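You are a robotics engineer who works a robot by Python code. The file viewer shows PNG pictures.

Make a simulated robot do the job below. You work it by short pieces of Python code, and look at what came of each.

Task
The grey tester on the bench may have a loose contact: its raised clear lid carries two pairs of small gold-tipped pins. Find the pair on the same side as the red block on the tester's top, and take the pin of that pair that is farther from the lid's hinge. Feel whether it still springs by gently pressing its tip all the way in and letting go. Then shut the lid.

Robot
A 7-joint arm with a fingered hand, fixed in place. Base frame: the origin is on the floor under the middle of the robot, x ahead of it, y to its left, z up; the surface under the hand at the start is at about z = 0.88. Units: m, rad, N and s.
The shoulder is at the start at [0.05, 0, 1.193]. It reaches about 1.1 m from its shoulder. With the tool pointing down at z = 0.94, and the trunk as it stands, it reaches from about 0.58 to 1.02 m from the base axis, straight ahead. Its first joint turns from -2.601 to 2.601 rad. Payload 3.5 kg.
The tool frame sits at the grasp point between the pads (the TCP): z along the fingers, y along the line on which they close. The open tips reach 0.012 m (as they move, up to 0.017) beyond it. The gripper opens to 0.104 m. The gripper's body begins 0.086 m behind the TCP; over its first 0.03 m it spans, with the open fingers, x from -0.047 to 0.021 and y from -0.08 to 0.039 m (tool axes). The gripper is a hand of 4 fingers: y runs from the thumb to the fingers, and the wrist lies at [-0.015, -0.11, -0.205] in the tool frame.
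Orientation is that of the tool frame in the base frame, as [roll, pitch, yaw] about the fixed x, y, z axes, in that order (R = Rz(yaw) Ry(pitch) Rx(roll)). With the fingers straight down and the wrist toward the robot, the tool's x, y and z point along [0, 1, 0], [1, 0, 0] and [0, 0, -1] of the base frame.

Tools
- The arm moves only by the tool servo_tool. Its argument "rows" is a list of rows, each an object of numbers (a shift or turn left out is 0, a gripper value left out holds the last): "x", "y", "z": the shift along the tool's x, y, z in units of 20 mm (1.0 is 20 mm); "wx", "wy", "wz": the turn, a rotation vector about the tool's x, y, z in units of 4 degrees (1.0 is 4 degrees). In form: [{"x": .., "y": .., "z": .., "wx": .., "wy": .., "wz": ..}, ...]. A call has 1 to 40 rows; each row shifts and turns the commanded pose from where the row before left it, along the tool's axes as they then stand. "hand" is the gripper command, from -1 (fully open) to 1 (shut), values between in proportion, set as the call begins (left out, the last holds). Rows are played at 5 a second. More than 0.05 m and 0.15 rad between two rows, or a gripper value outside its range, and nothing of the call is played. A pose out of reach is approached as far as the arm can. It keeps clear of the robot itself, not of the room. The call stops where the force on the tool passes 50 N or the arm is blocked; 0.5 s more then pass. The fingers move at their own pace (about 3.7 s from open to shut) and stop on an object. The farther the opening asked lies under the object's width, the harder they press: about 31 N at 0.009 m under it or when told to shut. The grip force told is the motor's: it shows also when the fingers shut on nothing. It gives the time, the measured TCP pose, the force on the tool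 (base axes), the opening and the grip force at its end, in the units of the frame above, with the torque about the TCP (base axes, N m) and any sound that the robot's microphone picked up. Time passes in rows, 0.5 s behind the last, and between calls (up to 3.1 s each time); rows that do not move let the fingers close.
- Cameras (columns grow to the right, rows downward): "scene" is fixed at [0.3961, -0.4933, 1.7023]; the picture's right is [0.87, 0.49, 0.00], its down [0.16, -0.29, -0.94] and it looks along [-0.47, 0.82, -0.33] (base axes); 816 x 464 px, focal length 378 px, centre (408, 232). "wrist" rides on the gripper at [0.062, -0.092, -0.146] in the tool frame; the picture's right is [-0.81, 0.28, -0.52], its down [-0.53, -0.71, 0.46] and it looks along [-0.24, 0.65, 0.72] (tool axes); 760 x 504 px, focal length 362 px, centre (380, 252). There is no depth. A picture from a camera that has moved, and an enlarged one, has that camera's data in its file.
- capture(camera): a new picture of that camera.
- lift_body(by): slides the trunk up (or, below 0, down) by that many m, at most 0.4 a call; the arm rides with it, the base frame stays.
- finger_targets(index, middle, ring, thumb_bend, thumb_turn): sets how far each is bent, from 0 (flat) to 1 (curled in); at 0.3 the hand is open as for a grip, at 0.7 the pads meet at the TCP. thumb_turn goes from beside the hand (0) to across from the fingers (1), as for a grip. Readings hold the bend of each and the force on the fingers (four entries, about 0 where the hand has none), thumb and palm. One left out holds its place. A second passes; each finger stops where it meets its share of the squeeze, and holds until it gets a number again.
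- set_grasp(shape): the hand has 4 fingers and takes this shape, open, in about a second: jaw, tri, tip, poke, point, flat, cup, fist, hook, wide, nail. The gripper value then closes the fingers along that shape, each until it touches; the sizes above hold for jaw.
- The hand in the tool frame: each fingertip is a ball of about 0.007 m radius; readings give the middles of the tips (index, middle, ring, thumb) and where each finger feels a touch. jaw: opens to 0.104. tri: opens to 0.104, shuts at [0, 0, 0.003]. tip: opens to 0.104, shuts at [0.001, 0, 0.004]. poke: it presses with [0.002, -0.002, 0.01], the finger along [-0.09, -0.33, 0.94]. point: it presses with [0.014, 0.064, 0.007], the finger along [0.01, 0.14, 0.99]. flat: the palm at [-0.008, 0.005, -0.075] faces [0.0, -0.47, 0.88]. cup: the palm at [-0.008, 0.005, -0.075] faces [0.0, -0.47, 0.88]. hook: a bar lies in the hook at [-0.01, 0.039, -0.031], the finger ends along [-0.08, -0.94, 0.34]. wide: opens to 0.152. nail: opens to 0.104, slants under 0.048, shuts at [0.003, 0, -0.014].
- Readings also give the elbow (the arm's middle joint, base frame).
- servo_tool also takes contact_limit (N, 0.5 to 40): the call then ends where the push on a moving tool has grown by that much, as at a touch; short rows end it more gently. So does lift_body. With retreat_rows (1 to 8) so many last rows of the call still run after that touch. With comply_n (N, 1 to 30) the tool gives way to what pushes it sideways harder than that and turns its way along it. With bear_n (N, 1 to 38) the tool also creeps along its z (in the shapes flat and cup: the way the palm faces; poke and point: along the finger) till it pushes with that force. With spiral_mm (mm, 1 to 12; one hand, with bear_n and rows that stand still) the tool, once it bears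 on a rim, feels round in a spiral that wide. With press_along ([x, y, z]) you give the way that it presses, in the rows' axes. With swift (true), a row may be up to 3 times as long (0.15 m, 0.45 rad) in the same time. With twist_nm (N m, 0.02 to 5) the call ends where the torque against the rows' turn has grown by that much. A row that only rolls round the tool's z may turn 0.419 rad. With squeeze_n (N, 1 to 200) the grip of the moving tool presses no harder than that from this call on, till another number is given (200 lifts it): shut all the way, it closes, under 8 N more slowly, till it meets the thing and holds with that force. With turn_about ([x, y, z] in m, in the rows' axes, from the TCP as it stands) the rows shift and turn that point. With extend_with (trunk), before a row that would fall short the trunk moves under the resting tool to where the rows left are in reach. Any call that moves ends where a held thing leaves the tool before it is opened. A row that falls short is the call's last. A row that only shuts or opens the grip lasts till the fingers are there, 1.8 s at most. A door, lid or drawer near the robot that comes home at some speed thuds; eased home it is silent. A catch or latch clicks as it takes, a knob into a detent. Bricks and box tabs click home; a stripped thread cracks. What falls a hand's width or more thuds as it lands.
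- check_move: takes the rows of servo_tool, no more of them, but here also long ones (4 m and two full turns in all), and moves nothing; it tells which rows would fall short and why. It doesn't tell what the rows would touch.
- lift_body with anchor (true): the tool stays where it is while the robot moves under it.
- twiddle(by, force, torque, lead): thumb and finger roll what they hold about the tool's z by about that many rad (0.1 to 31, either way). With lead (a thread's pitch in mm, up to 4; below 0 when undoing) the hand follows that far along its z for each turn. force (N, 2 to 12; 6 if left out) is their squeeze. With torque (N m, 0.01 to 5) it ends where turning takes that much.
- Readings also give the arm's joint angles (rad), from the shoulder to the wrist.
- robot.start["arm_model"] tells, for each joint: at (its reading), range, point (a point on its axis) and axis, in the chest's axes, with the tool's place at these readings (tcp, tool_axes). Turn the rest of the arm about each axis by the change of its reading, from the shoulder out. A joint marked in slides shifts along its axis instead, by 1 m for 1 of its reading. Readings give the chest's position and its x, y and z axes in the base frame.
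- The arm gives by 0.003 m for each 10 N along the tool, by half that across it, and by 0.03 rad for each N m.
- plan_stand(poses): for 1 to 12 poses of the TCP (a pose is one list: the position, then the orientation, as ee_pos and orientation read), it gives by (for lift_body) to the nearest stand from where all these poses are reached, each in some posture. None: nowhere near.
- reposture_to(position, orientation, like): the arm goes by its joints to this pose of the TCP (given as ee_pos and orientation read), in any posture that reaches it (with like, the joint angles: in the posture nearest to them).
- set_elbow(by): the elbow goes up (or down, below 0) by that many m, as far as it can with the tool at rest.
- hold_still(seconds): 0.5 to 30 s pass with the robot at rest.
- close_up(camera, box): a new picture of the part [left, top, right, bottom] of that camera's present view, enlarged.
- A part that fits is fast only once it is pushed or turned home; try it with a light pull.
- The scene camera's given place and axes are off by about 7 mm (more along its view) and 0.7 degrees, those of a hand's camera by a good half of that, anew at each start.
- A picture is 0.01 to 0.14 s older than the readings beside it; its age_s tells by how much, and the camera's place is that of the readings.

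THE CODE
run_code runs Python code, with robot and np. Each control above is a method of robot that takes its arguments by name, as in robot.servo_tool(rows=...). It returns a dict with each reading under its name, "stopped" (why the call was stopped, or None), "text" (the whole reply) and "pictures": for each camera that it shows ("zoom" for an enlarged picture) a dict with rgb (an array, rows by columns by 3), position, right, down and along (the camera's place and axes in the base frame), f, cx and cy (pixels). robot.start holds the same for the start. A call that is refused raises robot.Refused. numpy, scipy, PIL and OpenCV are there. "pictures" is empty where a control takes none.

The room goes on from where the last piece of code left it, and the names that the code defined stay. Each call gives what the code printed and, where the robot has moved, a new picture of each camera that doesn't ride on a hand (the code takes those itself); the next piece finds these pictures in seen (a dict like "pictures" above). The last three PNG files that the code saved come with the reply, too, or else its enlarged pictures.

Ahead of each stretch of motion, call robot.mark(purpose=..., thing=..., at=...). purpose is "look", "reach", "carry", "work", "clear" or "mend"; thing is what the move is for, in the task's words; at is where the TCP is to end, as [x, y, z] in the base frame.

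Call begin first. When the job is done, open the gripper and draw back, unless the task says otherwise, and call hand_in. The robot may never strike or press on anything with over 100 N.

Request:
begin()

```text
The code runs in /workdir/runs/start0.
time: 0.0
ee_pos: [0.5666, 0.3264, 1.4508]
orientation: [-3.14, -0.003, 1.57]
ft_force: [-0.1, 0.2, 0.2]
moment: [-0.01, 0.04, 0.03]
width: 0.1036
finger_force: 0.0
shape: jaw
bend: [0.3, 0.3, 0.3, 0.3, 0.97]
finger forces: [0.0, 0.0, 0.0, 0.0, 0.0, 0.0]
fingertips: [[0.0058, 0.0584, 0.0027], [-0.0108, 0.0593, 0.0036], [-0.0283, 0.0596, 0.0006], [0.0008, -0.0591, 0.0025]]
joint angles: [-0.649, 2.307, 0.145, 0.145, -0.379, -1.752, 0.473]
elbow: [0.3988, 0.2638, 1.5875]
trunk travel left (down, up): [-0.678, 0.032]
chest position: [-0.0017, -0.0002, 1.1924]
chest axes: [[1.0, 0.0002, 0.0005], [-0.0002, 1.0, -0.0009], [-0.0005, 0.0009, 1.0]]
at 0 s; pictures: scene
```

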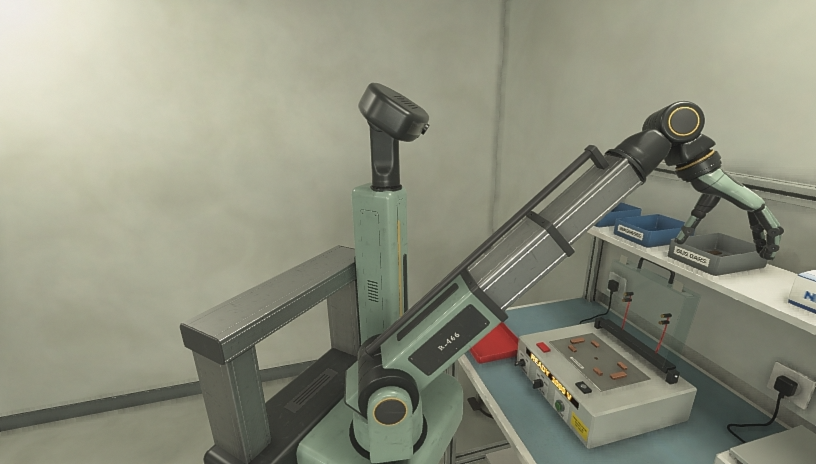

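```python
from PIL import Image
import json
print({k:v for k,v in robot.start.items() if k not in('pictures','text')})
def save(p,name,sc=1):
    im=Image.fromarray(p['rgb'].astype('uint8'))
    if sc!=1: im=im.resize((int(im.width*sc),int(im.height*sc)),Image.LANCZOS)
    im.save(name)
def meta(p): return {k:v for k,v in p.items() if k!='rgb'}
r=robot.close_up(camera='scene',box=[490,240,730,464]); Z1=r['pictures']['zoom']; save(Z1,'z1.png');print(meta(Z1),Z1['rgb'].shape)
r=robot.close_up(camera='scene',box=[590,245,720,365]); Z2=r['pictures']['zoom']; save(Z2,'z2.png');print(meta(Z2),Z2['rgb'].shape)
r=robot.capture(camera='wrist'); W0=r['pictures']['wrist']; save(W0,'w0.png');print(meta(W0))
```

```text
{'stopped': None, 'time': 0.0, 'ee_pos': [0.5666, 0.3264, 1.4508], 'orientation': [-3.14, -0.003, 1.57], 'ft_force': [-0.1, 0.2, 0.2], 'moment': [-0.01, 0.04, 0.03], 'width': 0.1036, 'finger_force': 0.0, 'shape': 'jaw', 'bend': [0.3, 0.3, 0.3, 0.3, 0.97], 'finger forces': [0.0, 0.0, 0.0, 0.0, 0.0, 0.0], 'fingertips': [[0.0058, 0.0584, 0.0027], [-0.0108, 0.0593, 0.0036], [-0.0283, 0.0596, 0.0006], [0.0008, -0.0591, 0.0025]], 'joint angles': [-0.649, 2.307, 0.145, 0.145, -0.379, -1.752, 0.473], 'elbow': [0.3988, 0.2638, 1.5875], 'trunk travel left (down, up)': [-0.678, 0.032], 'chest position': [-0.0017, -0.0002, 1.1924], 'chest axes': [[1.0, 0.0002, 0.0005], [-0.0002, 1.0, -0.0009], [-0.0005, 0.0009, 1.0]], 'arm_model': {'at': [-0.64944, 2.30733, 0.14469, 0.14469, -0.37891, -1.75318, 0.47281], 'range': [[-2.56563, 2.56563], [0.66323, 2.40855], [0.0, 0.24435], [0.0, 0.24435], [-2.86234, 2.86234], [-2.00713, 2.00713], [-3.00197, 3.00197]], 'point': [[0.0505, -0.0009, -0.1294], [0.0506, -0.0011, 0.0006], [0.3013, 0.189, 0.2859], [0.3985, 0.2626, 0.3965], [0.3985, 0.2626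, 0.3965], [0.4576, 0.3074, 0.4637], [0.4967, 0.3074, 0.4118]], 'axis': [[-0.0005, 0.0009, -1.0], [0.6047, -0.7964, -0.001], [0.5904, 0.4474, 0.6718], [0.5904, 0.4474, 0.6718], [0.5904, 0.4474, 0.6718], [0.364, -0.8904, 0.2731], [0.6014, 0.0008, -0.7989]], 'slides': [False, False, True, True, False, False, False], 'tcp': [0.5679, 0.3226, 0.2584], 'tool_axes': [[-0.0002, 1.0, 0.0009], [1.0, 0.0002, -0.0005], [-0.0005, 0.0009, -1.0]]}}
{'position': array([ 0.3961, -0.4933,  1.7023]), 'right': array([0.8695, 0.4939, 0.    ]), 'down': array([ 0.1622, -0.2856, -0.9445]), 'along': array([-0.4665,  0.8213, -0.3285]), 'f': 782.7, 'cx': -10.4, 'cy': -16.6, 'age_s': 0.095} (464, 816, 3)
{'position': array([ 0.3961, -0.4933,  1.7023]), 'right': array([0.8695, 0.4939, 0.    ]), 'down': array([ 0.1622, -0.2856, -0.9445]), 'along': array([-0.4665,  0.8213, -0.3285]), 'f': 1461.0, 'cx': -547.1, 'cy': -50.3, 'age_s': 0.095} (464, 816, 3)
{'position': array([0.4746, 0.3875, 1.597 ]), 'right': array([ 0.2748, -0.8102,  0.5177]), 'down': array([-0.7122, -0.5332, -0.4565]), 'along': array([ 0.6458, -0.2432, -0.7236]), 'f': 361.7, 'cx': 380.0, 'cy': 252.0, 'age_s': 0.085}
at 0 s; pictures: z1.png, z2.png, w0.png
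```

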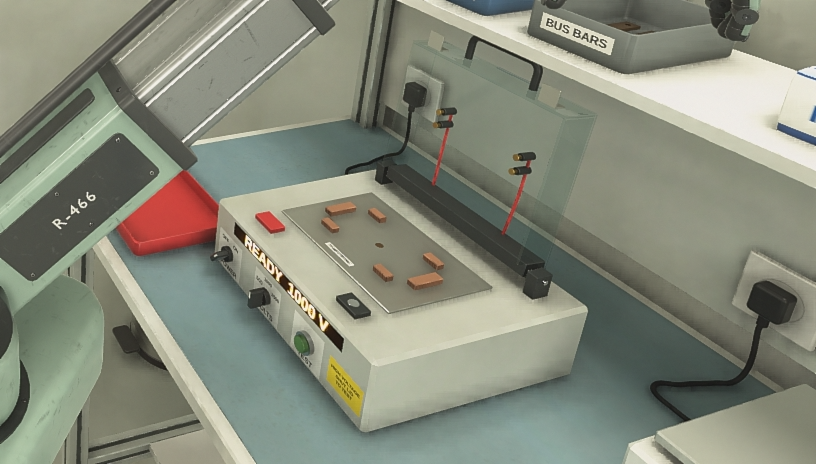

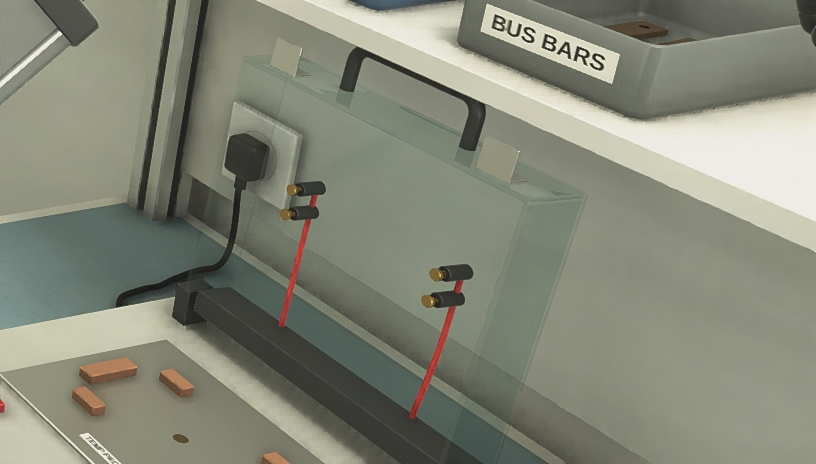

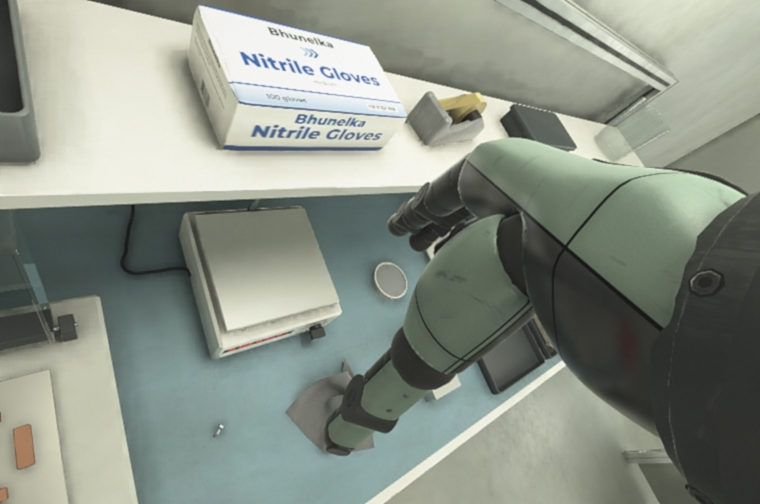

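```python
def ray(p,u,v):
    d=np.array(p['along'])+np.array(p['right'])*(u-p['cx'])/p['f']+np.array(p['down'])*(v-p['cy'])/p['f']
    return np.array(p['position']),d/np.linalg.norm(d)
def onz(p,u,v,z):
    o,d=ray(p,u,v); return o+d*(z-o[2])/d[2]
def proj(p,X):
    d=np.array(X)-np.array(p['position']); z=d@p['along']
    return np.array([p['cx']+p['f']*(d@p['right'])/z,p['cy']+p['f']*(d@p['down'])/z])
def tri(*obs):
    A=np.zeros((3,3));b=np.zeros(3)
    for p,u,v in obs:
        o,d=ray(p,u,v);M=np.eye(3)-np.outer(d,d);A+=M;b+=M@o
    X=np.linalg.solve(A,b)
    return X,[ (proj(p,X)-[u,v]).round(1) for p,u,v in obs]
np.set_printoptions(precision=4,suppress=True)
print('front right bottom',onz(Z1,364,432,.88),'back right bottom',onz(Z1,570,374,.88))
print('table front edge',onz(Z1,100,250,.88),onz(Z1,240,462,.88))
print('table back edge',onz(Z1,380,128,.88),onz(Z1,770,390,.88))
print('top back right',tri((Z1,587,308),(W0,99,296)))
print('hinge block',tri((Z1,541,277),(W0,66,325)))
print('plate corner',tri((Z1,492,288),(W0,50,370)))
r=robot.close_up(camera='scene',box=[600,270,680,330]); Z3=r['pictures']['zoom']; save(Z3,'z3.png');print(meta(Z3))
r=robot.close_up(camera='scene',box=[620,320,720,400]); Z4=r['pictures']['zoom']; save(Z4,'z4.png');print(meta(Z4))
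r=robot.close_up(camera='wrist',box=[0,180,200,400]); Z5=r['pictures']['zoom']; save(Z5,'z5.png');print(meta(Z5))
```

```text
front right bottom [0.4362 0.3517 0.88  ] back right bottom [0.6626 0.5811 0.88  ]
table front edge [0.0311 0.5104 0.88  ] [0.3152 0.237  0.88  ]
table back edge [0.3915 1.1659 0.88  ] [0.8827 0.6766 0.88  ]
top back right (array([0.6492, 0.5479, 1.0074]), [array([-2.1, -0.3]), array([ 1.1, -1.1])])
hinge block (array([0.5949, 0.544 , 1.035 ]), [array([-3.2, -0.6]), array([ 2.2, -2.2])])
plate corner (array([0.5478, 0.5279, 1.0102]), [array([-2.1, -0.5]), array([ 1.6, -1.6])])
{'position': array([ 0.3961, -0.4933,  1.7023]), 'right': array([0.8695, 0.4939, 0.    ]), 'down': array([ 0.1622, -0.2856, -0.9445]), 'along': array([-0.4665,  0.8213, -0.3285]), 'f': 2922.1, 'cx': -1386.1, 'cy': -293.9, 'age_s': 0.095}
{'position': array([ 0.3961, -0.4933,  1.7023]), 'right': array([0.8695, 0.4939, 0.    ]), 'down': array([ 0.1622, -0.2856, -0.9445]), 'along': array([-0.4665,  0.8213, -0.3285]), 'f': 2191.5, 'cx': -1111.6, 'cy': -510.4, 'age_s': 0.095}
{'position': array([0.4746, 0.3875, 1.597 ]), 'right': array([ 0.2748, -0.8102,  0.5177]), 'down': array([-0.7122, -0.5332, -0.4565]), 'along': array([ 0.6458, -0.2432, -0.7236]), 'f': 828.5, 'cx': 870.5, 'cy': 164.9, 'age_s': 0.085}
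at 0 s; pictures: z3.png, z4.png, z5.png
```

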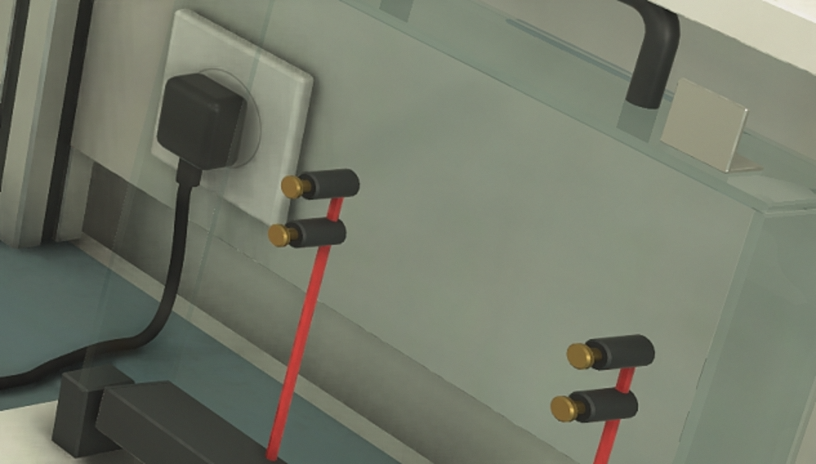

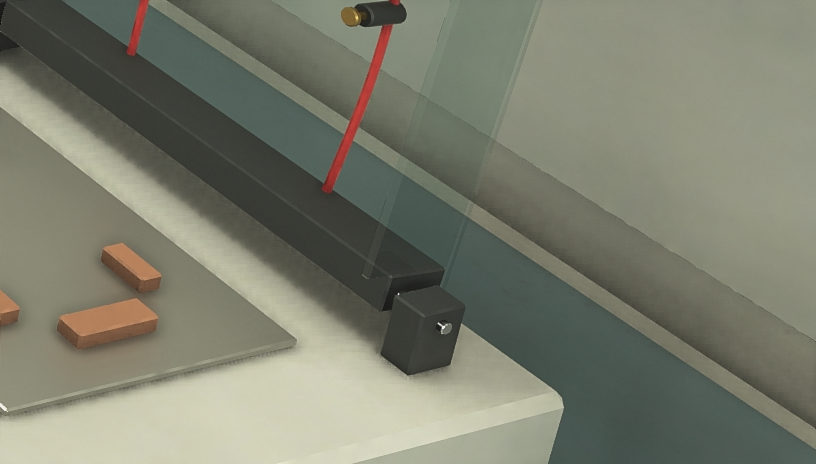

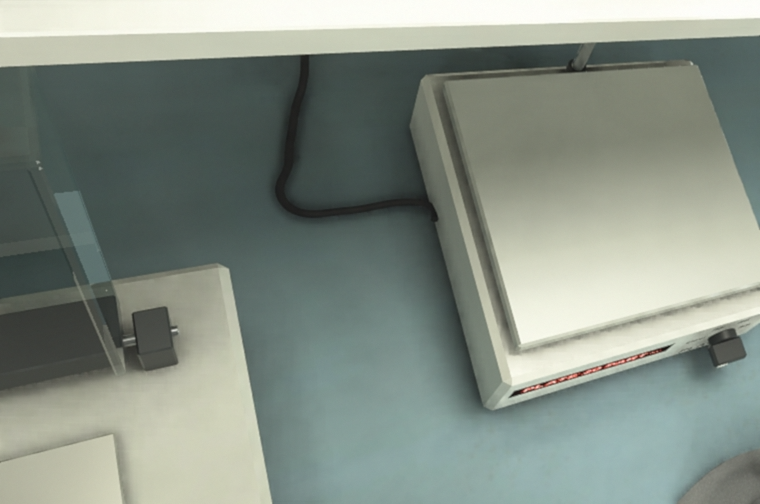

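```python
print('hinge pin end',tri((Z4,446,328),(Z5,177,330)))
print('plate corner',tri((Z4,297,341),(Z5,114,434)))
print('top back right',tri((Z4,558,393),(Z5,221,265)))
for zt in (0.99,1.0,1.01):
    print(zt,[onz(Z1,*q,zt)[:2] for q in [(221,200),(372,362),(586,306)]], 'plate',[onz(Z1,*q,zt+.003)[:2] for q in [(283,210),(388,311),(492,288),(372,193)]])
P=[onz(Z1,*q,1.003) for q in [(283,210),(388,311),(492,288),(372,193)]]
for i in range(4):
    d=P[(i+1)%4]-P[i];print(np.linalg.norm(d),np.degrees(np.arctan2(d[1],d[0])))
r=robot.close_up(camera='scene',box=[600,245,710,310]); Z6=r['pictures']['zoom']; save(Z6,'z6.png');print(meta(Z6))
r=robot.close_up(camera='scene',box=[510,320,630,410]); Z7=r['pictures']['zoom']; save(Z7,'z7.png');print(meta(Z7))
r=robot.close_up(camera='scene',box=[570,90,816,280]); Z8=r['pictures']['zoom']; save(Z8,'z8.png');print(meta(Z8))
```

```text
hinge pin end (array([0.6005, 0.5357, 1.0342]), [array([-6.7, -1.2]), array([ 3.5, -3.6])])
plate corner (array([0.5482, 0.5283, 1.0109]), [array([-6.2, -1.6]), array([ 4. , -3.9])])
top back right (array([0.648 , 0.5504, 1.008 ]), [array([-6.2, -0.9]), array([ 2.7, -2.9])])
0.99 [array([0.1974, 0.5793]), array([0.4294, 0.3452]), array([0.657 , 0.5784])] plate [array([0.2858, 0.5952]), array([0.4392, 0.4407]), array([0.5538, 0.5534]), array([0.3982, 0.7097])]
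1.0 [array([0.2002, 0.5643]), array([0.429 , 0.3334]), array([0.6533, 0.5633])] plate [array([0.2874, 0.5799]), array([0.4386, 0.4276]), array([0.5516, 0.5387]), array([0.3982, 0.6927])]
1.01 [array([0.203 , 0.5492]), array([0.4285, 0.3216]), array([0.6497, 0.5483])] plate [array([0.2889, 0.5645]), array([0.438 , 0.4144]), array([0.5493, 0.5239]), array([0.3982, 0.6758])]
0.21462176284833628 -45.202061123178574
0.1584372401353859 44.51547615668272
0.21739702683349071 134.86492385955142
0.15819372212351512 -134.47982643192447
{'position': array([ 0.3961, -0.4933,  1.7023]), 'right': array([0.8695, 0.4939, 0.    ]), 'down': array([ 0.1622, -0.2856, -0.9445]), 'along': array([-0.4665,  0.8213, -0.3285]), 'f': 2697.3, 'cx': -1355.2, 'cy': -92.8, 'age_s': 0.095}
{'position': array([ 0.3961, -0.4933,  1.7023]), 'right': array([0.8695, 0.4939, 0.    ]), 'down': array([ 0.1622, -0.2856, -0.9445]), 'along': array([-0.4665,  0.8213, -0.3285]), 'f': 1948.0, 'cx': -427.2, 'cy': -453.7, 'age_s': 0.095}
{'position': array([ 0.3961, -0.4933,  1.7023]), 'right': array([0.8695, 0.4939, 0.    ]), 'down': array([ 0.1622, -0.2856, -0.9445]), 'along': array([-0.4665,  0.8213, -0.3285]), 'f': 922.8, 'cx': -180.4, 'cy': 346.8, 'age_s': 0.095}
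at 0 s; pictures: z6.png, z7.png, z8.png
```

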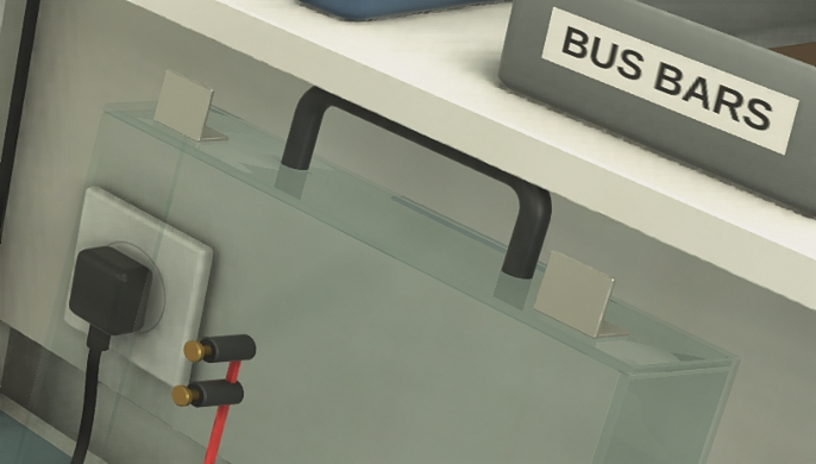

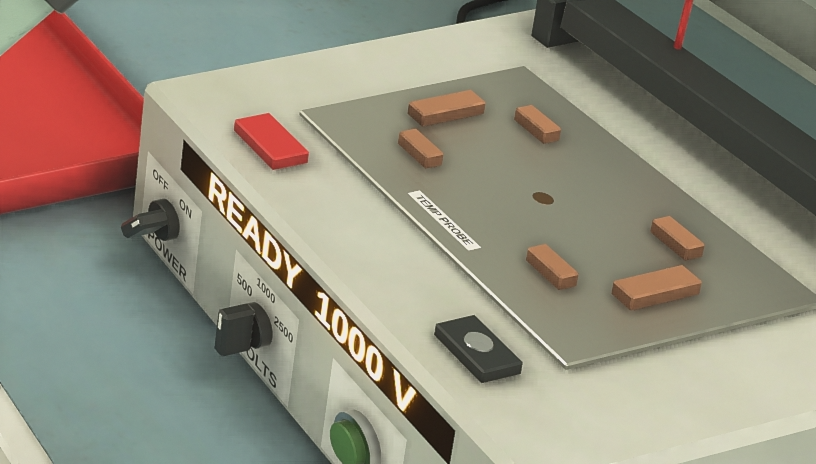

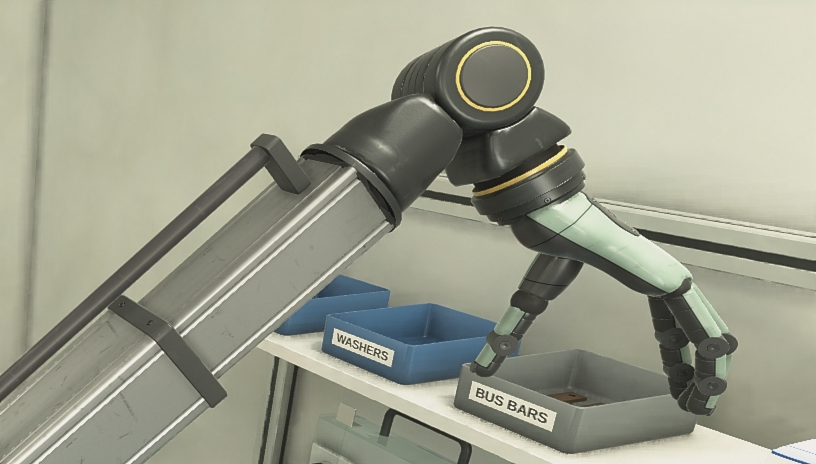

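```python
from scipy.optimize import least_squares
from scipy.spatial.transform import Rotation as Rot
ang=np.radians(44.8)
U=np.array([np.cos(ang),np.sin(ang),0]);V=np.array([-np.sin(ang),np.cos(ang),0]);Zv=np.array([0,0,1.])
B=np.array([U,V,Zv]).T
def tb(q): return B@np.array(q)
def bt(X): return B.T@np.array(X)
P=[bt(onz(Z1,*q,1.010)) for q in [(283,210),(388,311),(492,288),(372,193)]];print(P)
vc=np.mean([p[1] for p in P]);print(vc)
print('body',[bt(onz(Z1,*q,1.007)) for q in [(221,200),(372,362),(586,306)]])
print('hinge',bt([0.6005,0.5357,1.0342]))
def sym(p,l,r,p2=None):
    p2=p2 or p
    f=lambda x: np.r_[proj(p,tb([x[0],vc+x[1],x[2]]))-l,proj(p2,tb([x[0],vc-x[1],x[2]]))-r]
    s=least_squares(f,[.8,.05,1.1]);return s.x,s.fun.round(1)
print('upper tip',sym(Z3,(290,187),(577,356)))
print('lower tip',sym(Z3,(277,236),(562,409)))
print('upper base',sym(Z3,(352,181),(645,349)))
print('lid front rim corner',sym(Z6,(105,105),(628,373)))
print('handle foot',sym(Z6,(294,166),(516,273)))
print('handle top',sym(Z6,(315,94),(540,190)))
print('tab top outer',sym(Z6,(166,69),(614,279)))
print('tab top inner',sym(Z6,(213,90),(552,250)))
print('tab bottom outer',sym(Z6,(153,117),(596,337)))
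print('blocks',sym(Z7,(271,135),(478,342)))
def onv(p,u,v,vv):
    o,d=ray(p,u,v);o=bt(o);d=bt(d);return o+d*(vv-o[1])/d[1]
w=sym(Z6,(105,105),(628,373))[0][1]
print('lid top corner',onv(Z6,739,355,vc-w))
print('lid rear rim',onv(Z4,365,277,vc-w),'rear top',onv(Z4,447,280,vc-w))
# shelf edge
def line_v(obs):
    A=[];b=[]
    for p,u,v in obs:
        o,d=ray(p,u,v);o=bt(o);d=bt(d);n=np.array([d[2],-d[0]]);n/=np.linalg.norm(n);A.append(n);b.append(n@o[[0,2]])
    return np.linalg.lstsq(np.array(A),np.array(b),rcond=None)[0]
print('shelf lower edge',line_v([(Z6,130,0),(Z6,816,312),(W0,0,209),(W0,400,192)]))
print('tcp',bt(robot.start['ee_pos']),'shoulder',bt([.05,0,1.193]))
```

```text
[array([0.6057, 0.2006, 1.01  ]), array([ 0.6057, -0.0119,  1.01  ]), array([ 0.7625, -0.0127,  1.01  ]), array([0.7623, 0.2026, 1.01  ])]
0.09464436639634054
body [array([0.5336, 0.2505, 1.007 ]), array([ 0.5333, -0.0713,  1.007 ]), array([ 0.8513, -0.0663,  1.007 ])]
hinge [ 0.8036 -0.043   1.0342]
upper tip (array([0.8061, 0.0621, 1.1661]), array([ 0.4, -0.6, -0.3,  0.6]))
lower tip (array([0.8052, 0.0623, 1.1453]), array([ 0.7, -1.1, -0.6,  1. ]))
upper base (array([0.8356, 0.0624, 1.1642]), array([ 0.3, -0.5, -0.3,  0.5]))
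lid front rim corner (array([0.7943, 0.1174, 1.2536]), array([-0.5,  0.9,  0.4, -0.7]))
handle foot (array([0.8232, 0.0491, 1.2533]), array([ 0.5, -1. , -0.5,  0.9]))
handle top (array([0.8252, 0.0485, 1.2852]), array([ 1.4, -3.1, -1.3,  2.8]))
tab top outer (array([0.8027, 0.0985, 1.2777]), array([ 0.9, -1.8, -0.7,  1.5]))
tab top inner (array([0.8031, 0.0749, 1.2776]), array([ 0.4, -0.8, -0.3,  0.7]))
tab bottom outer (array([0.8012, 0.0988, 1.256 ]), array([ 0.5, -1. , -0.4,  0.9]))
blocks (array([0.5711, 0.0868, 1.0129]), array([ 0.3, -0.3, -0.3,  0.3]))
lid top corner [ 0.8428 -0.0227  1.2532]
lid rear rim [ 0.7801 -0.0227  1.0501] rear top [ 0.8301 -0.0227  1.0379]
shelf lower edge [0.8077 1.2958]
tcp [ 0.632  -0.1676  1.4508] shoulder [ 0.0355 -0.0352  1.193 ]
at 0 s; pictures: none, as the robot has not moved
```

```python
r=robot.close_up(camera='wrist',box=[0,190,126,274]); Z9=r['pictures']['zoom']; save(Z9,'z9.png');print(meta(Z9))
r=robot.close_up(camera='scene',box=[628,248,692,290]); Z10=r['pictures']['zoom']; save(Z10,'z10.png');print(meta(Z10))
r=robot.close_up(camera='scene',box=[650,150,800,270]); Z11=r['pictures']['zoom']; print(meta(Z11))
from PIL import ImageDraw
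def pose(r): return np.array(r['ee_pos']),Rot.from_euler('xyz',r['orientation']).as_matrix()
p0,R0=pose(robot.start)
im=Image.fromarray(Z11['rgb'].astype('uint8'));d=ImageDraw.Draw(im)
for t in robot.start['fingertips']:
    q=proj(Z11,p0+R0@np.array(t));d.ellipse([q[0]-3,q[1]-3,q[0]+3,q[1]+3],outline='red');print(q)
im.save('z11.png')
```

```text
{'position': array([0.4746, 0.3875, 1.597 ]), 'right': array([ 0.2748, -0.8102,  0.5177]), 'down': array([-0.7122, -0.5332, -0.4565]), 'along': array([ 0.6458, -0.2432, -0.7236]), 'f': 2170.0, 'cx': 2280.0, 'cy': 372.0, 'age_s': 0.085}
{'position': array([ 0.3961, -0.4933,  1.7023]), 'right': array([0.8695, 0.4939, 0.    ]), 'down': array([ 0.1622, -0.2856, -0.9445]), 'along': array([-0.4665,  0.8213, -0.3285]), 'f': 4174.4, 'cx': -2376.0, 'cy': -176.8, 'age_s': 0.095}
{'position': array([ 0.3961, -0.4933,  1.7023]), 'right': array([0.8695, 0.4939, 0.    ]), 'down': array([ 0.1622, -0.2856, -0.9445]), 'along': array([-0.4665,  0.8213, -0.3285]), 'f': 1461.0, 'cx': -761.6, 'cy': 317.1, 'age_s': 0.095}
[592.3409 409.7967]
[604.4175 424.963 ]
[618.625  432.9222]
[278.4529 365.8373]
at 0 s; pictures: z9.png, z10.png, z11.png
```

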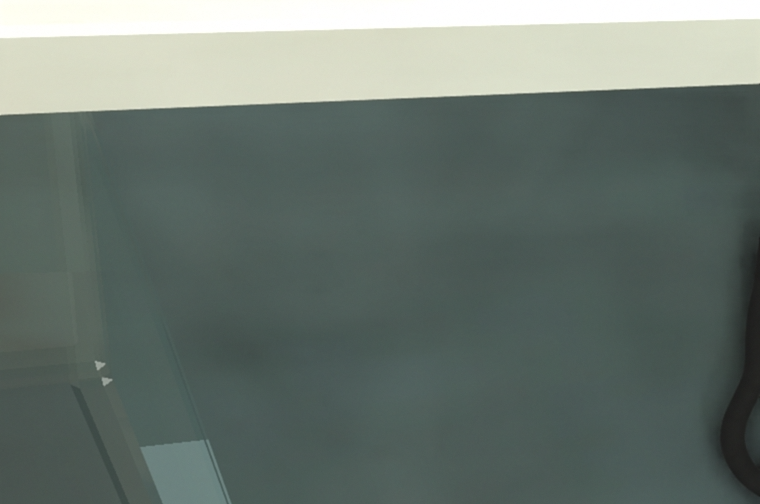

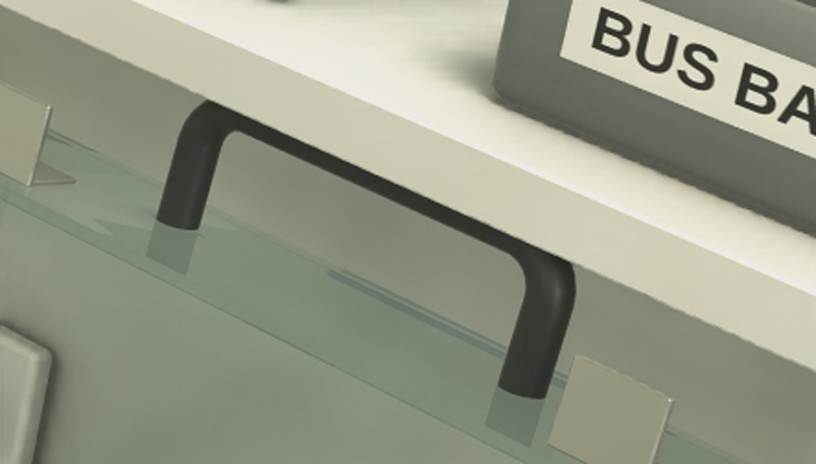

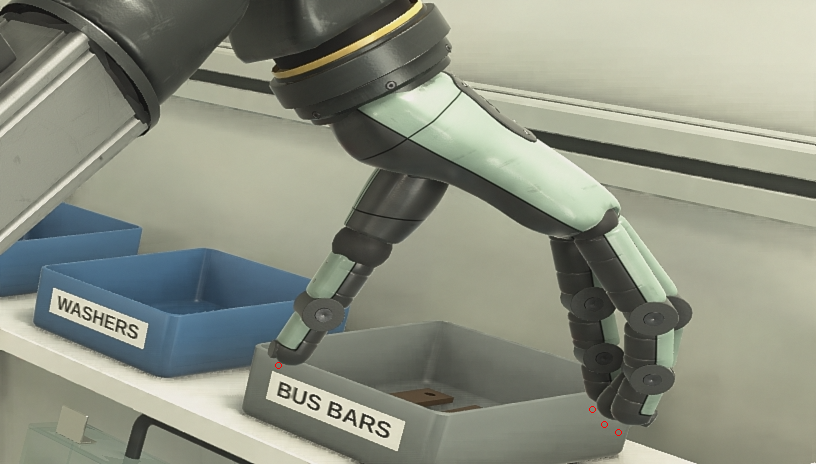

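```python
def Rtool(pitch,yaw,roll=0):
    # tool z along U pitched down by pitch, yawed (left +), y up
    R=np.array([V,Zv,U]).T
    return Rot.from_rotvec(Zv*np.radians(yaw)).as_matrix()@Rot.from_rotvec(V*np.radians(pitch)).as_matrix()@Rot.from_rotvec(U*np.radians(roll)).as_matrix()@R
def rows_from(p,R,poses):
    rows=[]
    for q,S in poses:
        d=R.T@(q-p)/0.02; w=np.degrees(Rot.from_matrix(R.T@S).as_rotvec())/4
        rows.append(dict(x=float(d[0]),y=float(d[1]),z=float(d[2]),wx=float(w[0]),wy=float(w[1]),wz=float(w[2])));p,R=q,S
    return rows
def ease(n): 
    t=np.arange(1,n+1)/n; return t*t*(3-2*t)
def line(p,R,q,S,n,s=None):
    w=Rot.from_matrix(R.T@S).as_rotvec()
    return [(p+(q-p)*t,R@Rot.from_rotvec(w*t).as_matrix()) for t in (ease(n) if s is None else s)]
def show(r):
    p,R=pose(r)
    print('stopped',r['stopped'],'t',r['time'],'tcp(b)',bt(p),'F(b)',bt(r['ft_force']),'M',r['moment'],'w',r['width'],'ff',r['finger forces'])
    print(' index(b)',bt(p+R@np.array(r['fingertips'][0])),'thumb(b)',bt(p+R@np.array(r['fingertips'][3])),'q',r['joint angles'])
Rp=Rtool(20,-8)
tipgoal=tb([0.735,0.160,1.160])
pg=tipgoal-Rp@np.array([0.006,0.03,0.007])
path=line(p0,R0,pg,Rp,20)
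rows=rows_from(p0,R0,path)
for q,S in path[::3]+path[-1:]:
    wv=q+S@np.array([-.015,-.11,-.205]);print(bt(q),bt(wv),np.linalg.norm(wv-[.05,0,1.193]).round(3))
print(robot.check_move(rows=rows)['text'])
print('bin',bt(onz(Z6,500,85,1.316)),'washers',bt(onz(Z6,345,20,1.316)))
```

```text
[ 0.6327 -0.1653  1.4485] [ 0.542  -0.0986  1.6526] 0.687
[ 0.6409 -0.1339  1.4179] [ 0.5253 -0.0622  1.6072] 0.642
[ 0.6561 -0.0763  1.3616] [ 0.499  -0.0011  1.5166] 0.566
[ 0.6748 -0.0056  1.2925] [0.4773 0.0636 1.3953] 0.496
[0.6934 0.0651 1.2234] [0.4706 0.1175 1.2675] 0.467
[0.7086 0.1227 1.1671] [0.4777 0.1544 1.162 ] 0.482
[0.7169 0.1541 1.1365] [0.4866 0.1723 1.1052] 0.504
[0.7175 0.1564 1.1342] [0.4874 0.1736 1.101 ] 0.506
every row is in reach
fingertips at the last pose, as now bent (base frame): [[0.414, 0.631, 1.186], [0.426, 0.619, 1.187], [0.433, 0.603, 1.188], [0.385, 0.602, 1.076]]
bin [0.8289 0.073  1.316 ] washers [0.8282 0.1403 1.316 ]
at 0 s; pictures: scene
```

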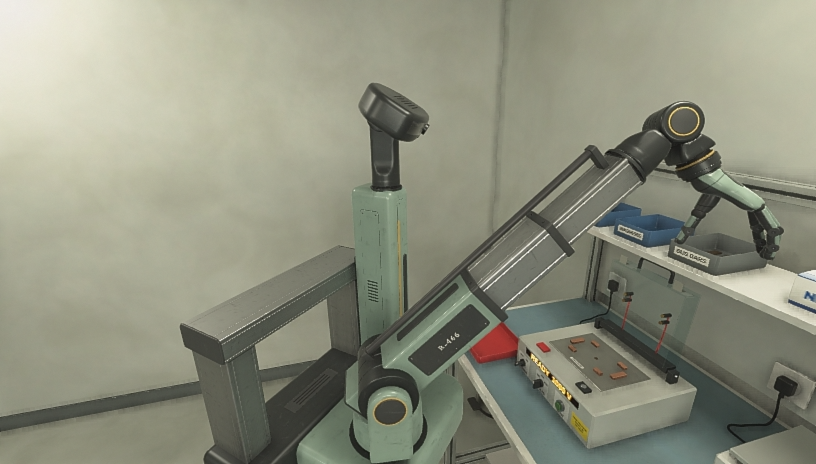

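```python
robot.mark(purpose='reach',thing='the pin farther from the hinge, of the pair on the red block side',at=pg.tolist())
r=robot.set_grasp(shape='tip');print(r['text'])
p,R=pose(r)
r=robot.servo_tool(rows=rows_from(p,R,line(p,R,pg,Rp,20)),hand=0.1);show(r);print(r['text'])
S1=r
W1=robot.capture(camera='wrist')['pictures']['wrist'];save(W1,'w1.png');print(meta(W1))
C1=robot.close_up(camera='scene',box=[540,260,700,360])['pictures']['zoom'];save(C1,'c1.png')
```

```text
time: 0.9
ee_pos: [0.5667, 0.3262, 1.4505]
orientation: [3.141, -0.001, 1.57]
ft_force: [0.0, 0.9, -0.8]
moment: [-0.03, 0.01, 0.01]
width: 0.1034
finger_force: 0.0
shape: tip
bend: [0.31, 0.9, 0.92, 0.3, 0.97]
finger forces: [0.0, 0.0, 0.0, 0.0, 0.0, 0.0]
fingertips: [[0.0, 0.0577, 0.0035], [-0.009, -0.0037, -0.0417], [-0.0246, -0.0074, -0.0501], [0.0008, -0.0591, 0.0025]]
joint angles: [-0.649, 2.307, 0.145, 0.145, -0.38, -1.752, 0.473]
elbow: [0.3988, 0.2638, 1.5875]
trunk travel left (down, up): [-0.678, 0.032]
chest position: [-0.0017, -0.0002, 1.1924]
chest axes: [[1.0, 0.0, 0.0005], [0.0, 1.0, -0.0009], [-0.0005, 0.0009, 1.0]]
stopped None t 6.1 tcp(b) [0.716  0.1546 1.134 ] F(b) [0.7051 0.5682 0.7   ] M [-0.02, 0.02, 0.0] w 0.047 ff [0.1, 0.0, 0.0, 0.0, 0.0, 0.1]
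 index(b) [0.7288 0.1529 1.1609] thumb(b) [0.7088 0.156  1.1047] q [-1.211, 1.388, 0.051, 0.051, -2.274, -0.74, 2.241]
time: 6.1
ee_pos: [0.3991, 0.6142, 1.134]
orientation: [1.919, 0.001, 2.213]
ft_force: [0.1, 0.9, 0.7]
moment: [-0.02, 0.02, 0.0]
width: 0.047
finger_force: 0.0
shape: tip
bend: [0.52, 0.93, 0.95, 0.52, 1.0]
finger forces: [0.1, 0.0, 0.0, 0.0, 0.0, 0.1]
fingertips: [[0.0001, 0.0297, 0.003], [-0.0093, -0.0042, -0.0472], [-0.025, -0.0064, -0.0555], [0.0004, -0.03, 0.0031]]
joint angles: [-1.211, 1.388, 0.051, 0.051, -2.274, -0.74, 2.241]
elbow: [0.1879, 0.37, 1.1182]
joints allow a turn about the tool's z of: [1.745, -0.524]
trunk travel left (down, up): [-0.678, 0.032]
chest position: [-0.0021, 0.0001, 1.1924]
chest axes: [[1.0, 0.0, 0.0008], [0.0, 1.0, -0.0011], [-0.0008, 0.0011, 1.0]]
{'position': array([0.2268, 0.5608, 1.0974]), 'right': array([ 0.1722, -0.8837,  0.4353]), 'down': array([ 0.4667, -0.316 , -0.8261]), 'along': array([0.8676, 0.3453, 0.358 ]), 'f': 361.7, 'cx': 380.0, 'cy': 252.0, 'age_s': 0.098}
at 6 s; pictures: scene, w1.png, c1.png
```

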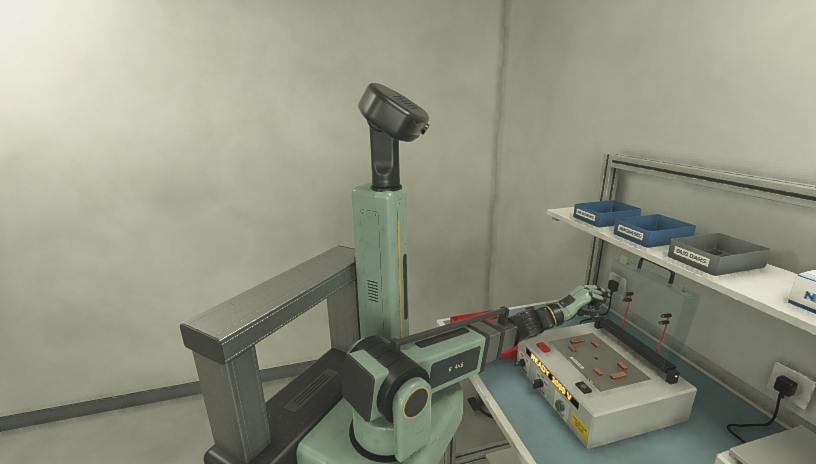

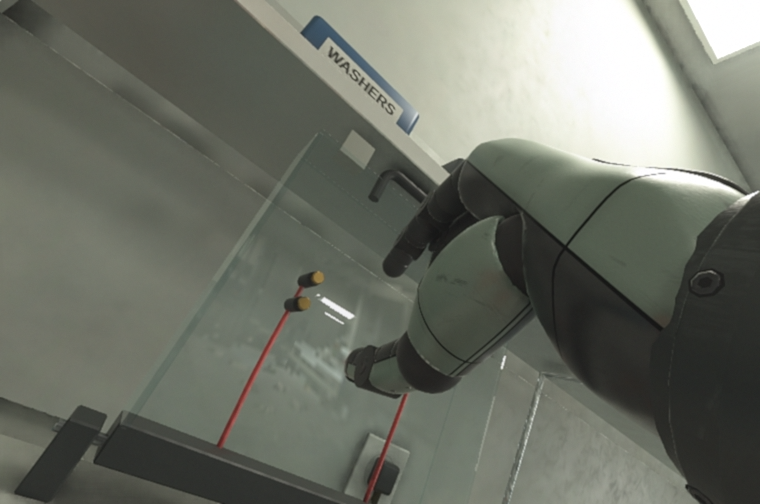

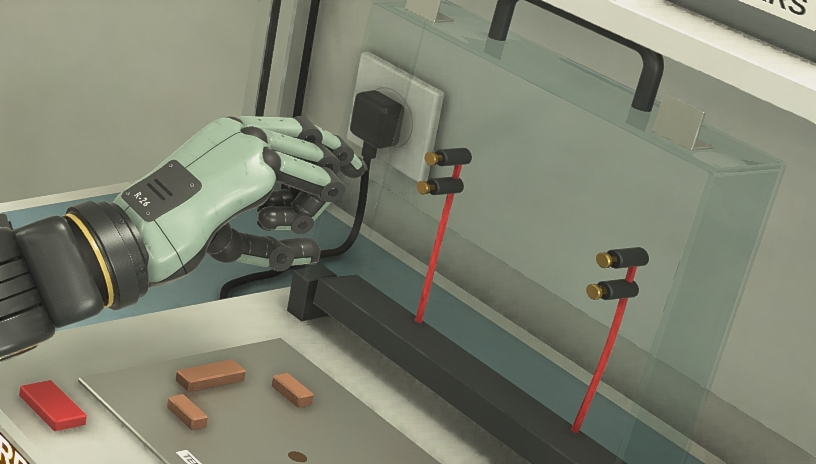

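```python
def zoom(cam,box,name=None):
    z=robot.close_up(camera=cam,box=[int(round(b)) for b in box])['pictures']['zoom']
    if name: save(z,name)
    return z
def tips(r):
    p,R=pose(r);return [p+R@np.array(t) for t in r['fingertips']]
def overlay(z,pts,name,rad=0.007,gain=1.0):
    im=Image.fromarray((255*(z['rgb']/255.)**(1/gain)).astype('uint8'));d=ImageDraw.Draw(im)
    for X in pts:
        q=proj(z,X);rr=z['f']*rad/((X-z['position'])@z['along']);d.ellipse([q[0]-rr,q[1]-rr,q[0]+rr,q[1]+rr],outline='red');print(name,q.round(1),round(rr,1))
    im.save(name)
A1=zoom('wrist',[280,230,430,330]);overlay(A1,tips(S1)[:1],'a1.png',gain=1.5)
A2=zoom('scene',[580,283,644,319]);overlay(A2,[tips(S1)[0],tips(S1)[3]],'a2.png',gain=1.5)
A3=zoom('wrist',[300,115,450,215],'a3.png')
```

```text
a1.png [550.6 231.7] 63.1
a2.png [298.1 215.7] 31.0
a2.png [173.5 437.8] 30.5
at 6 s; pictures: a1.png, a2.png, a3.png
```

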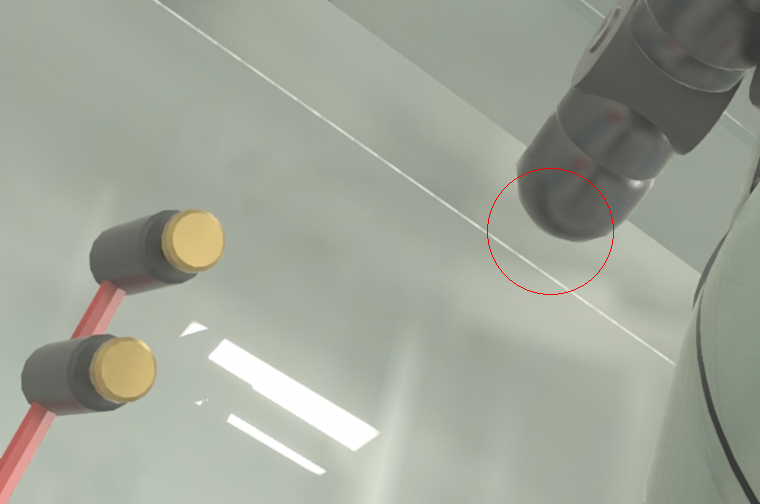

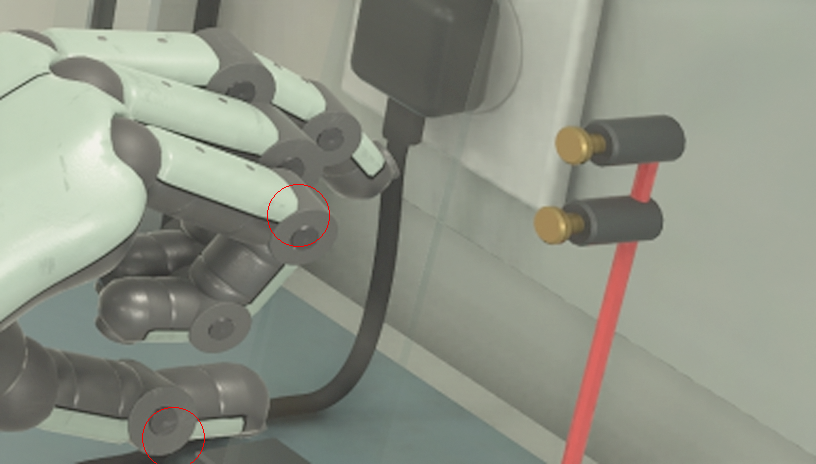

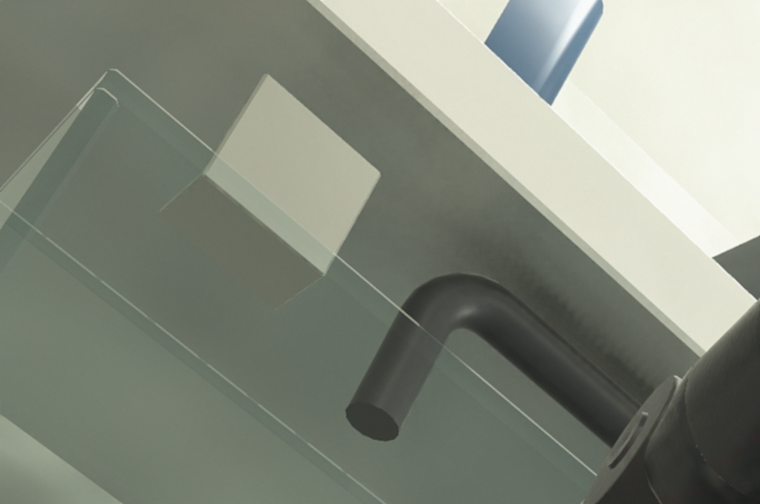

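```python
A4=zoom('wrist',[310,320,436,404]);overlay(A4,[tips(S1)[3]],'a4.png',gain=1.6)
A5=zoom('wrist',[10,360,226,504]);overlay(A5,[],'a5.png',gain=1.6)
A6=zoom('scene',[585,308,649,344]);overlay(A6,[],'a6.png',gain=1.6)
```

```text
a4.png [266.3 332.6] 92.7
at 6 s; pictures: a4.png, a5.png, a6.png
```

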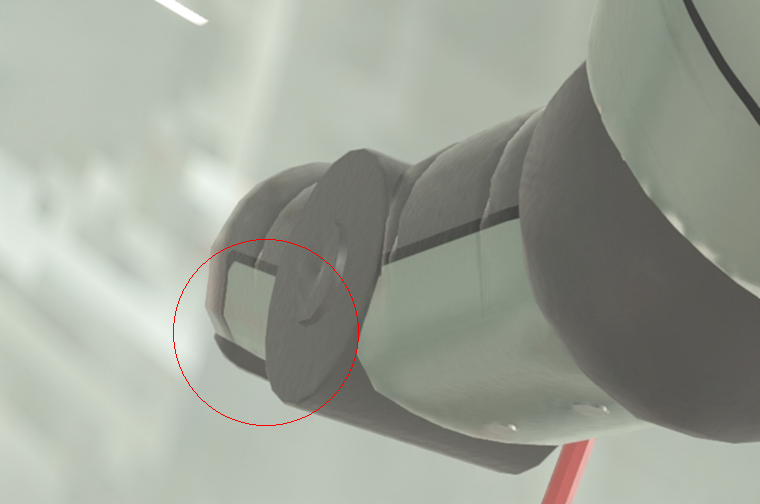

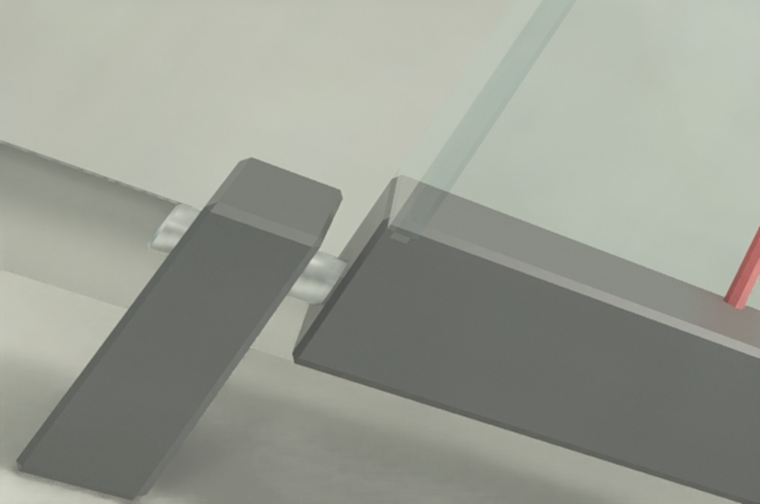

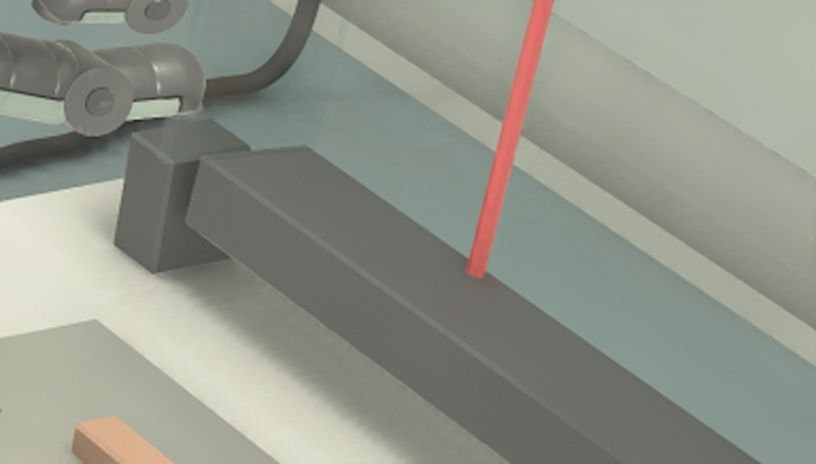

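```python
def corr(z,c):
    M=np.array([z['right'],z['down'],z['along']]).T
    M2=M@Rot.from_rotvec(c[3:]).as_matrix()
    return dict(position=np.array(z['position'])+M@c[:3],right=M2[:,0],down=M2[:,1],along=M2[:,2],f=z['f'],cx=z['cx'],cy=z['cy'],rgb=z.get('rgb'))
def isscene(z): return abs(z['position'][1]+0.4933)<1e-3
T0=tips(robot.start);T1=tips(S1)
known=[(A1,T1[0],(580,180),.0006),(A4,T1[3],(305,262),.001),(A2,T1[0],(366,170),.001),(A2,T1[3],(238,394),.001),
       (Z11,T0[3],(289,349),.0015),(Z11,T0[0],(599,389),.002),(Z11,T0[2],(637,409),.002),(W0,T0[0],(400,224),.0015),(W0,T0[3],(341,436),.003)]
# name: list of (pic, side(+1 left,-1 right), pixel)
pts={'up':[(A1,1,(195,240)),(A2,1,(570,145)),(Z3,-1,(577,356))],
'low':[(A1,1,(125,369)),(A2,1,(548,226)),(Z3,-1,(562,409))],
'rim':[(A3,1,(110,69)),(Z6,1,(105,105)),(Z6,-1,(628,373))],
'tabTO':[(A3,1,(266,73)),(Z6,1,(166,69)),(Z10,-1,(673,401))],
'tabTI':[(A3,1,(381,173)),(Z10,1,(50,105)),(Z10,-1,(577,355))],
'tabBI':[(A3,1,(325,275)),(Z10,1,(27,185)),(Z10,-1,(548,441))],
'foot':[(A3,1,(372,422)),(Z10,1,(178,222)),(Z10,-1,(522,388))],
'wire':[(A5,1,(736,304)),(A6,1,(476,274)),(Z4,-1,(328,190))],
'barT':[(A5,1,(388,221)),(A6,1,(201,158)),(Z4,-1,(389,278))],
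'barB':[(A5,1,(294,358)),(A6,1,(186,222)),(Z4,-1,(381,309))],
'hinge':[(A5,1,(165,226)),(Z4,-1,(446,328)),(Z5,-1,(177,330))],
'plate':[(A6,1,(96,320)),(Z4,-1,(297,341)),(Z5,-1,(114,434))],
'plateF':[(Z7,1,(300,110)),(Z7,-1,(568,363))],
'blkB':[(A5,1,(138,499)),(A6,1,(155,272))],
'topBR':[(Z4,-1,(558,393)),(Z5,-1,(221,265))],
'topF':[(Z1,1,(221,200)),(Z1,-1,(372,362))],
}
names=list(pts)
def unpack(x): return x[:6],x[6:12],x[12],x[13],dict(zip(names,x[14:].reshape(-1,3)))
def res(x):
    cs,cw,a,v0,Pn=unpack(x)
    Bm=Rot.from_rotvec([0,0,a]).as_matrix()
    o=[cs[:3]/[.005,.005,.01],cs[3:]/np.radians(.5),cw[:3]/[.003,.003,.005],cw[3:]/np.radians(.3)]
    for z,X,q,s in known:
        zz=corr(z,cs if isscene(z) else cw);o.append((proj(zz,X)-q)/z['f']*((X-zz['position'])@zz['along'])/s)
    for n in names:
        for z,sd,q in pts[n]:
            X=Bm@np.array([Pn[n][0],v0+sd*Pn[n][1],Pn[n][2]])
            zz=corr(z,cs if isscene(z) else cw);o.append((proj(zz,X)-q)/z['f']*((X-zz['position'])@zz['along'])/(.002 if z is Z5 or z is Z1 else .0007))
    return np.concatenate(o)
def fit():
    global CS,CW,A_,V0,PN,sol
    x0=np.r_[np.zeros(12),ang,vc,np.tile([.8,.08,1.15],len(names))]
    sol=least_squares(res,x0,loss='soft_l1',x_scale='jac')
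    CS,CW,A_,V0,PN=unpack(sol.x)
    print('cs',CS[:3],np.degrees(CS[3:]),'cw',CW[:3],np.degrees(CW[3:]),'ang',np.degrees(A_),'v0',V0,'rms',np.sqrt(np.mean(sol.fun**2)),np.abs(sol.fun).max())
    for n in names: print(n,PN[n])
fit();print(sol.fun[:30].round(1))
def cz(z): return corr(z,CS if isscene(z) else CW)
ang=A_;U=np.array([np.cos(ang),np.sin(ang),0]);V=np.array([-np.sin(ang),np.cos(ang),0]);B=np.array([U,V,Zv]).T;vc=V0
print('shelf',line_v([(cz(Z6),130,0),(cz(Z6),816,312),(cz(Z9),0,115),(cz(A3),308,0),(cz(A3),700,355)]))
print('bar',line_v([(cz(Z10),375,172),(cz(A3),560,365)]))
show(S1)
```

```text
cs [ 0.0018 -0.0008 -0.0065] [-0.1261 -0.6501  0.8828] cw [-0.0037  0.0035 -0.0007] [-0.5474  0.1597 -0.0795] ang 45.39413796810138 v0 0.0949001299883561 rms 0.575832181777562 2.047555551613828
up [0.8032 0.0628 1.1487]
low [0.8015 0.0629 1.1279]
rim [0.7931 0.1189 1.2375]
tabTO [0.8024 0.0996 1.261 ]
tabTI [0.8026 0.0759 1.2614]
tabBI [0.8002 0.0758 1.2391]
foot [0.823  0.0496 1.2367]
wire [0.8171 0.0597 1.0269]
barT [0.7886 0.1185 1.0285]
barB [0.788  0.1186 1.0103]
hinge [0.7981 0.1414 1.0165]
plate [0.7553 0.109  0.9936]
plateF [0.5966 0.1089 0.9955]
blkB [0.7867 0.1247 0.9913]
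topBR [0.8421 0.1646 0.9891]
topF [0.5273 0.1633 0.9895]
[ 0.4 -0.2 -0.6 -0.3 -1.3  1.8 -1.2  1.2 -0.1 -1.8  0.5 -0.3 -0.2  0.4
  0.4 -0.1 -2.  -0.1 -0.7 -0.3  0.6 -0.3  1.8 -0.4 -0.8  0.3  0.1  1.2
 -0.1 -0.7]
shelf [0.8071 1.2801]
bar [0.825  1.2714]
stopped None t 6.1 tcp(b) [0.7175 0.1472 1.134 ] F(b) [0.711  0.5608 0.7   ] M [-0.02, 0.02, 0.0] w 0.047 ff [0.1, 0.0, 0.0, 0.0, 0.0, 0.1]
 index(b) [0.7304 0.1454 1.1609] thumb(b) [0.7104 0.1486 1.1047] q [-1.211, 1.388, 0.051, 0.051, -2.274, -0.74, 2.241]
at 6 s; pictures: none, as the robot has not moved
```

```python
th=np.radians(95)
nl=tb([np.sin(th),0,np.cos(th)])
pin=tb([PN['up'][0],V0+PN['up'][1],PN['up'][2]])
Rp=Rtool(16,-8)
pg=pin-nl*0.018-Rp@np.array(S1['fingertips'][0])
robot.mark(purpose='reach',thing='the pin farther from the hinge, of the pair on the red block side',at=pg.tolist())
p,R=pose(S1)
r=robot.servo_tool(rows=rows_from(p,R,line(p,R,pg,Rp,8)));show(r);S2=r
print('goal',bt(pg))
W2=robot.capture(camera='wrist')['pictures']['wrist']
q=proj(cz(W2),pin)
B1=zoom('wrist',[q[0]-55,q[1]-45,q[0]+71,q[1]+39]);overlay(cz(B1),[tips(r)[0],pin],'b1.png',gain=1.5)
B2=zoom('scene',[590,280,654,316]);overlay(cz(B2),[tips(r)[0],pin],'b2.png',gain=1.5)
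save(W2,'w2.png')
```

```text
stopped None t 8.1 tcp(b) [0.7739 0.1582 1.1223] F(b) [-0.71   -0.4194  0.4   ] M [-0.02, -0.04, 0.02] w 0.047 ff [0.0, 0.0, 0.1, 0.0, 0.0, 0.0]
 index(b) [0.785  0.1568 1.15  ] thumb(b) [0.7686 0.1594 1.0926] q [-1.183, 1.36, 0.082, 0.082, -2.398, -0.777, 2.354]
goal [0.7743 0.1591 1.1225]
b1.png [446.8 242.6] 75.1
b1.png [330.5 270.1] 70.1
b2.png [381.6 191.8] 30.2
b2.png [442.4 183.6] 30.1
at 8 s; pictures: scene, b1.png, b2.png, w2.png
```

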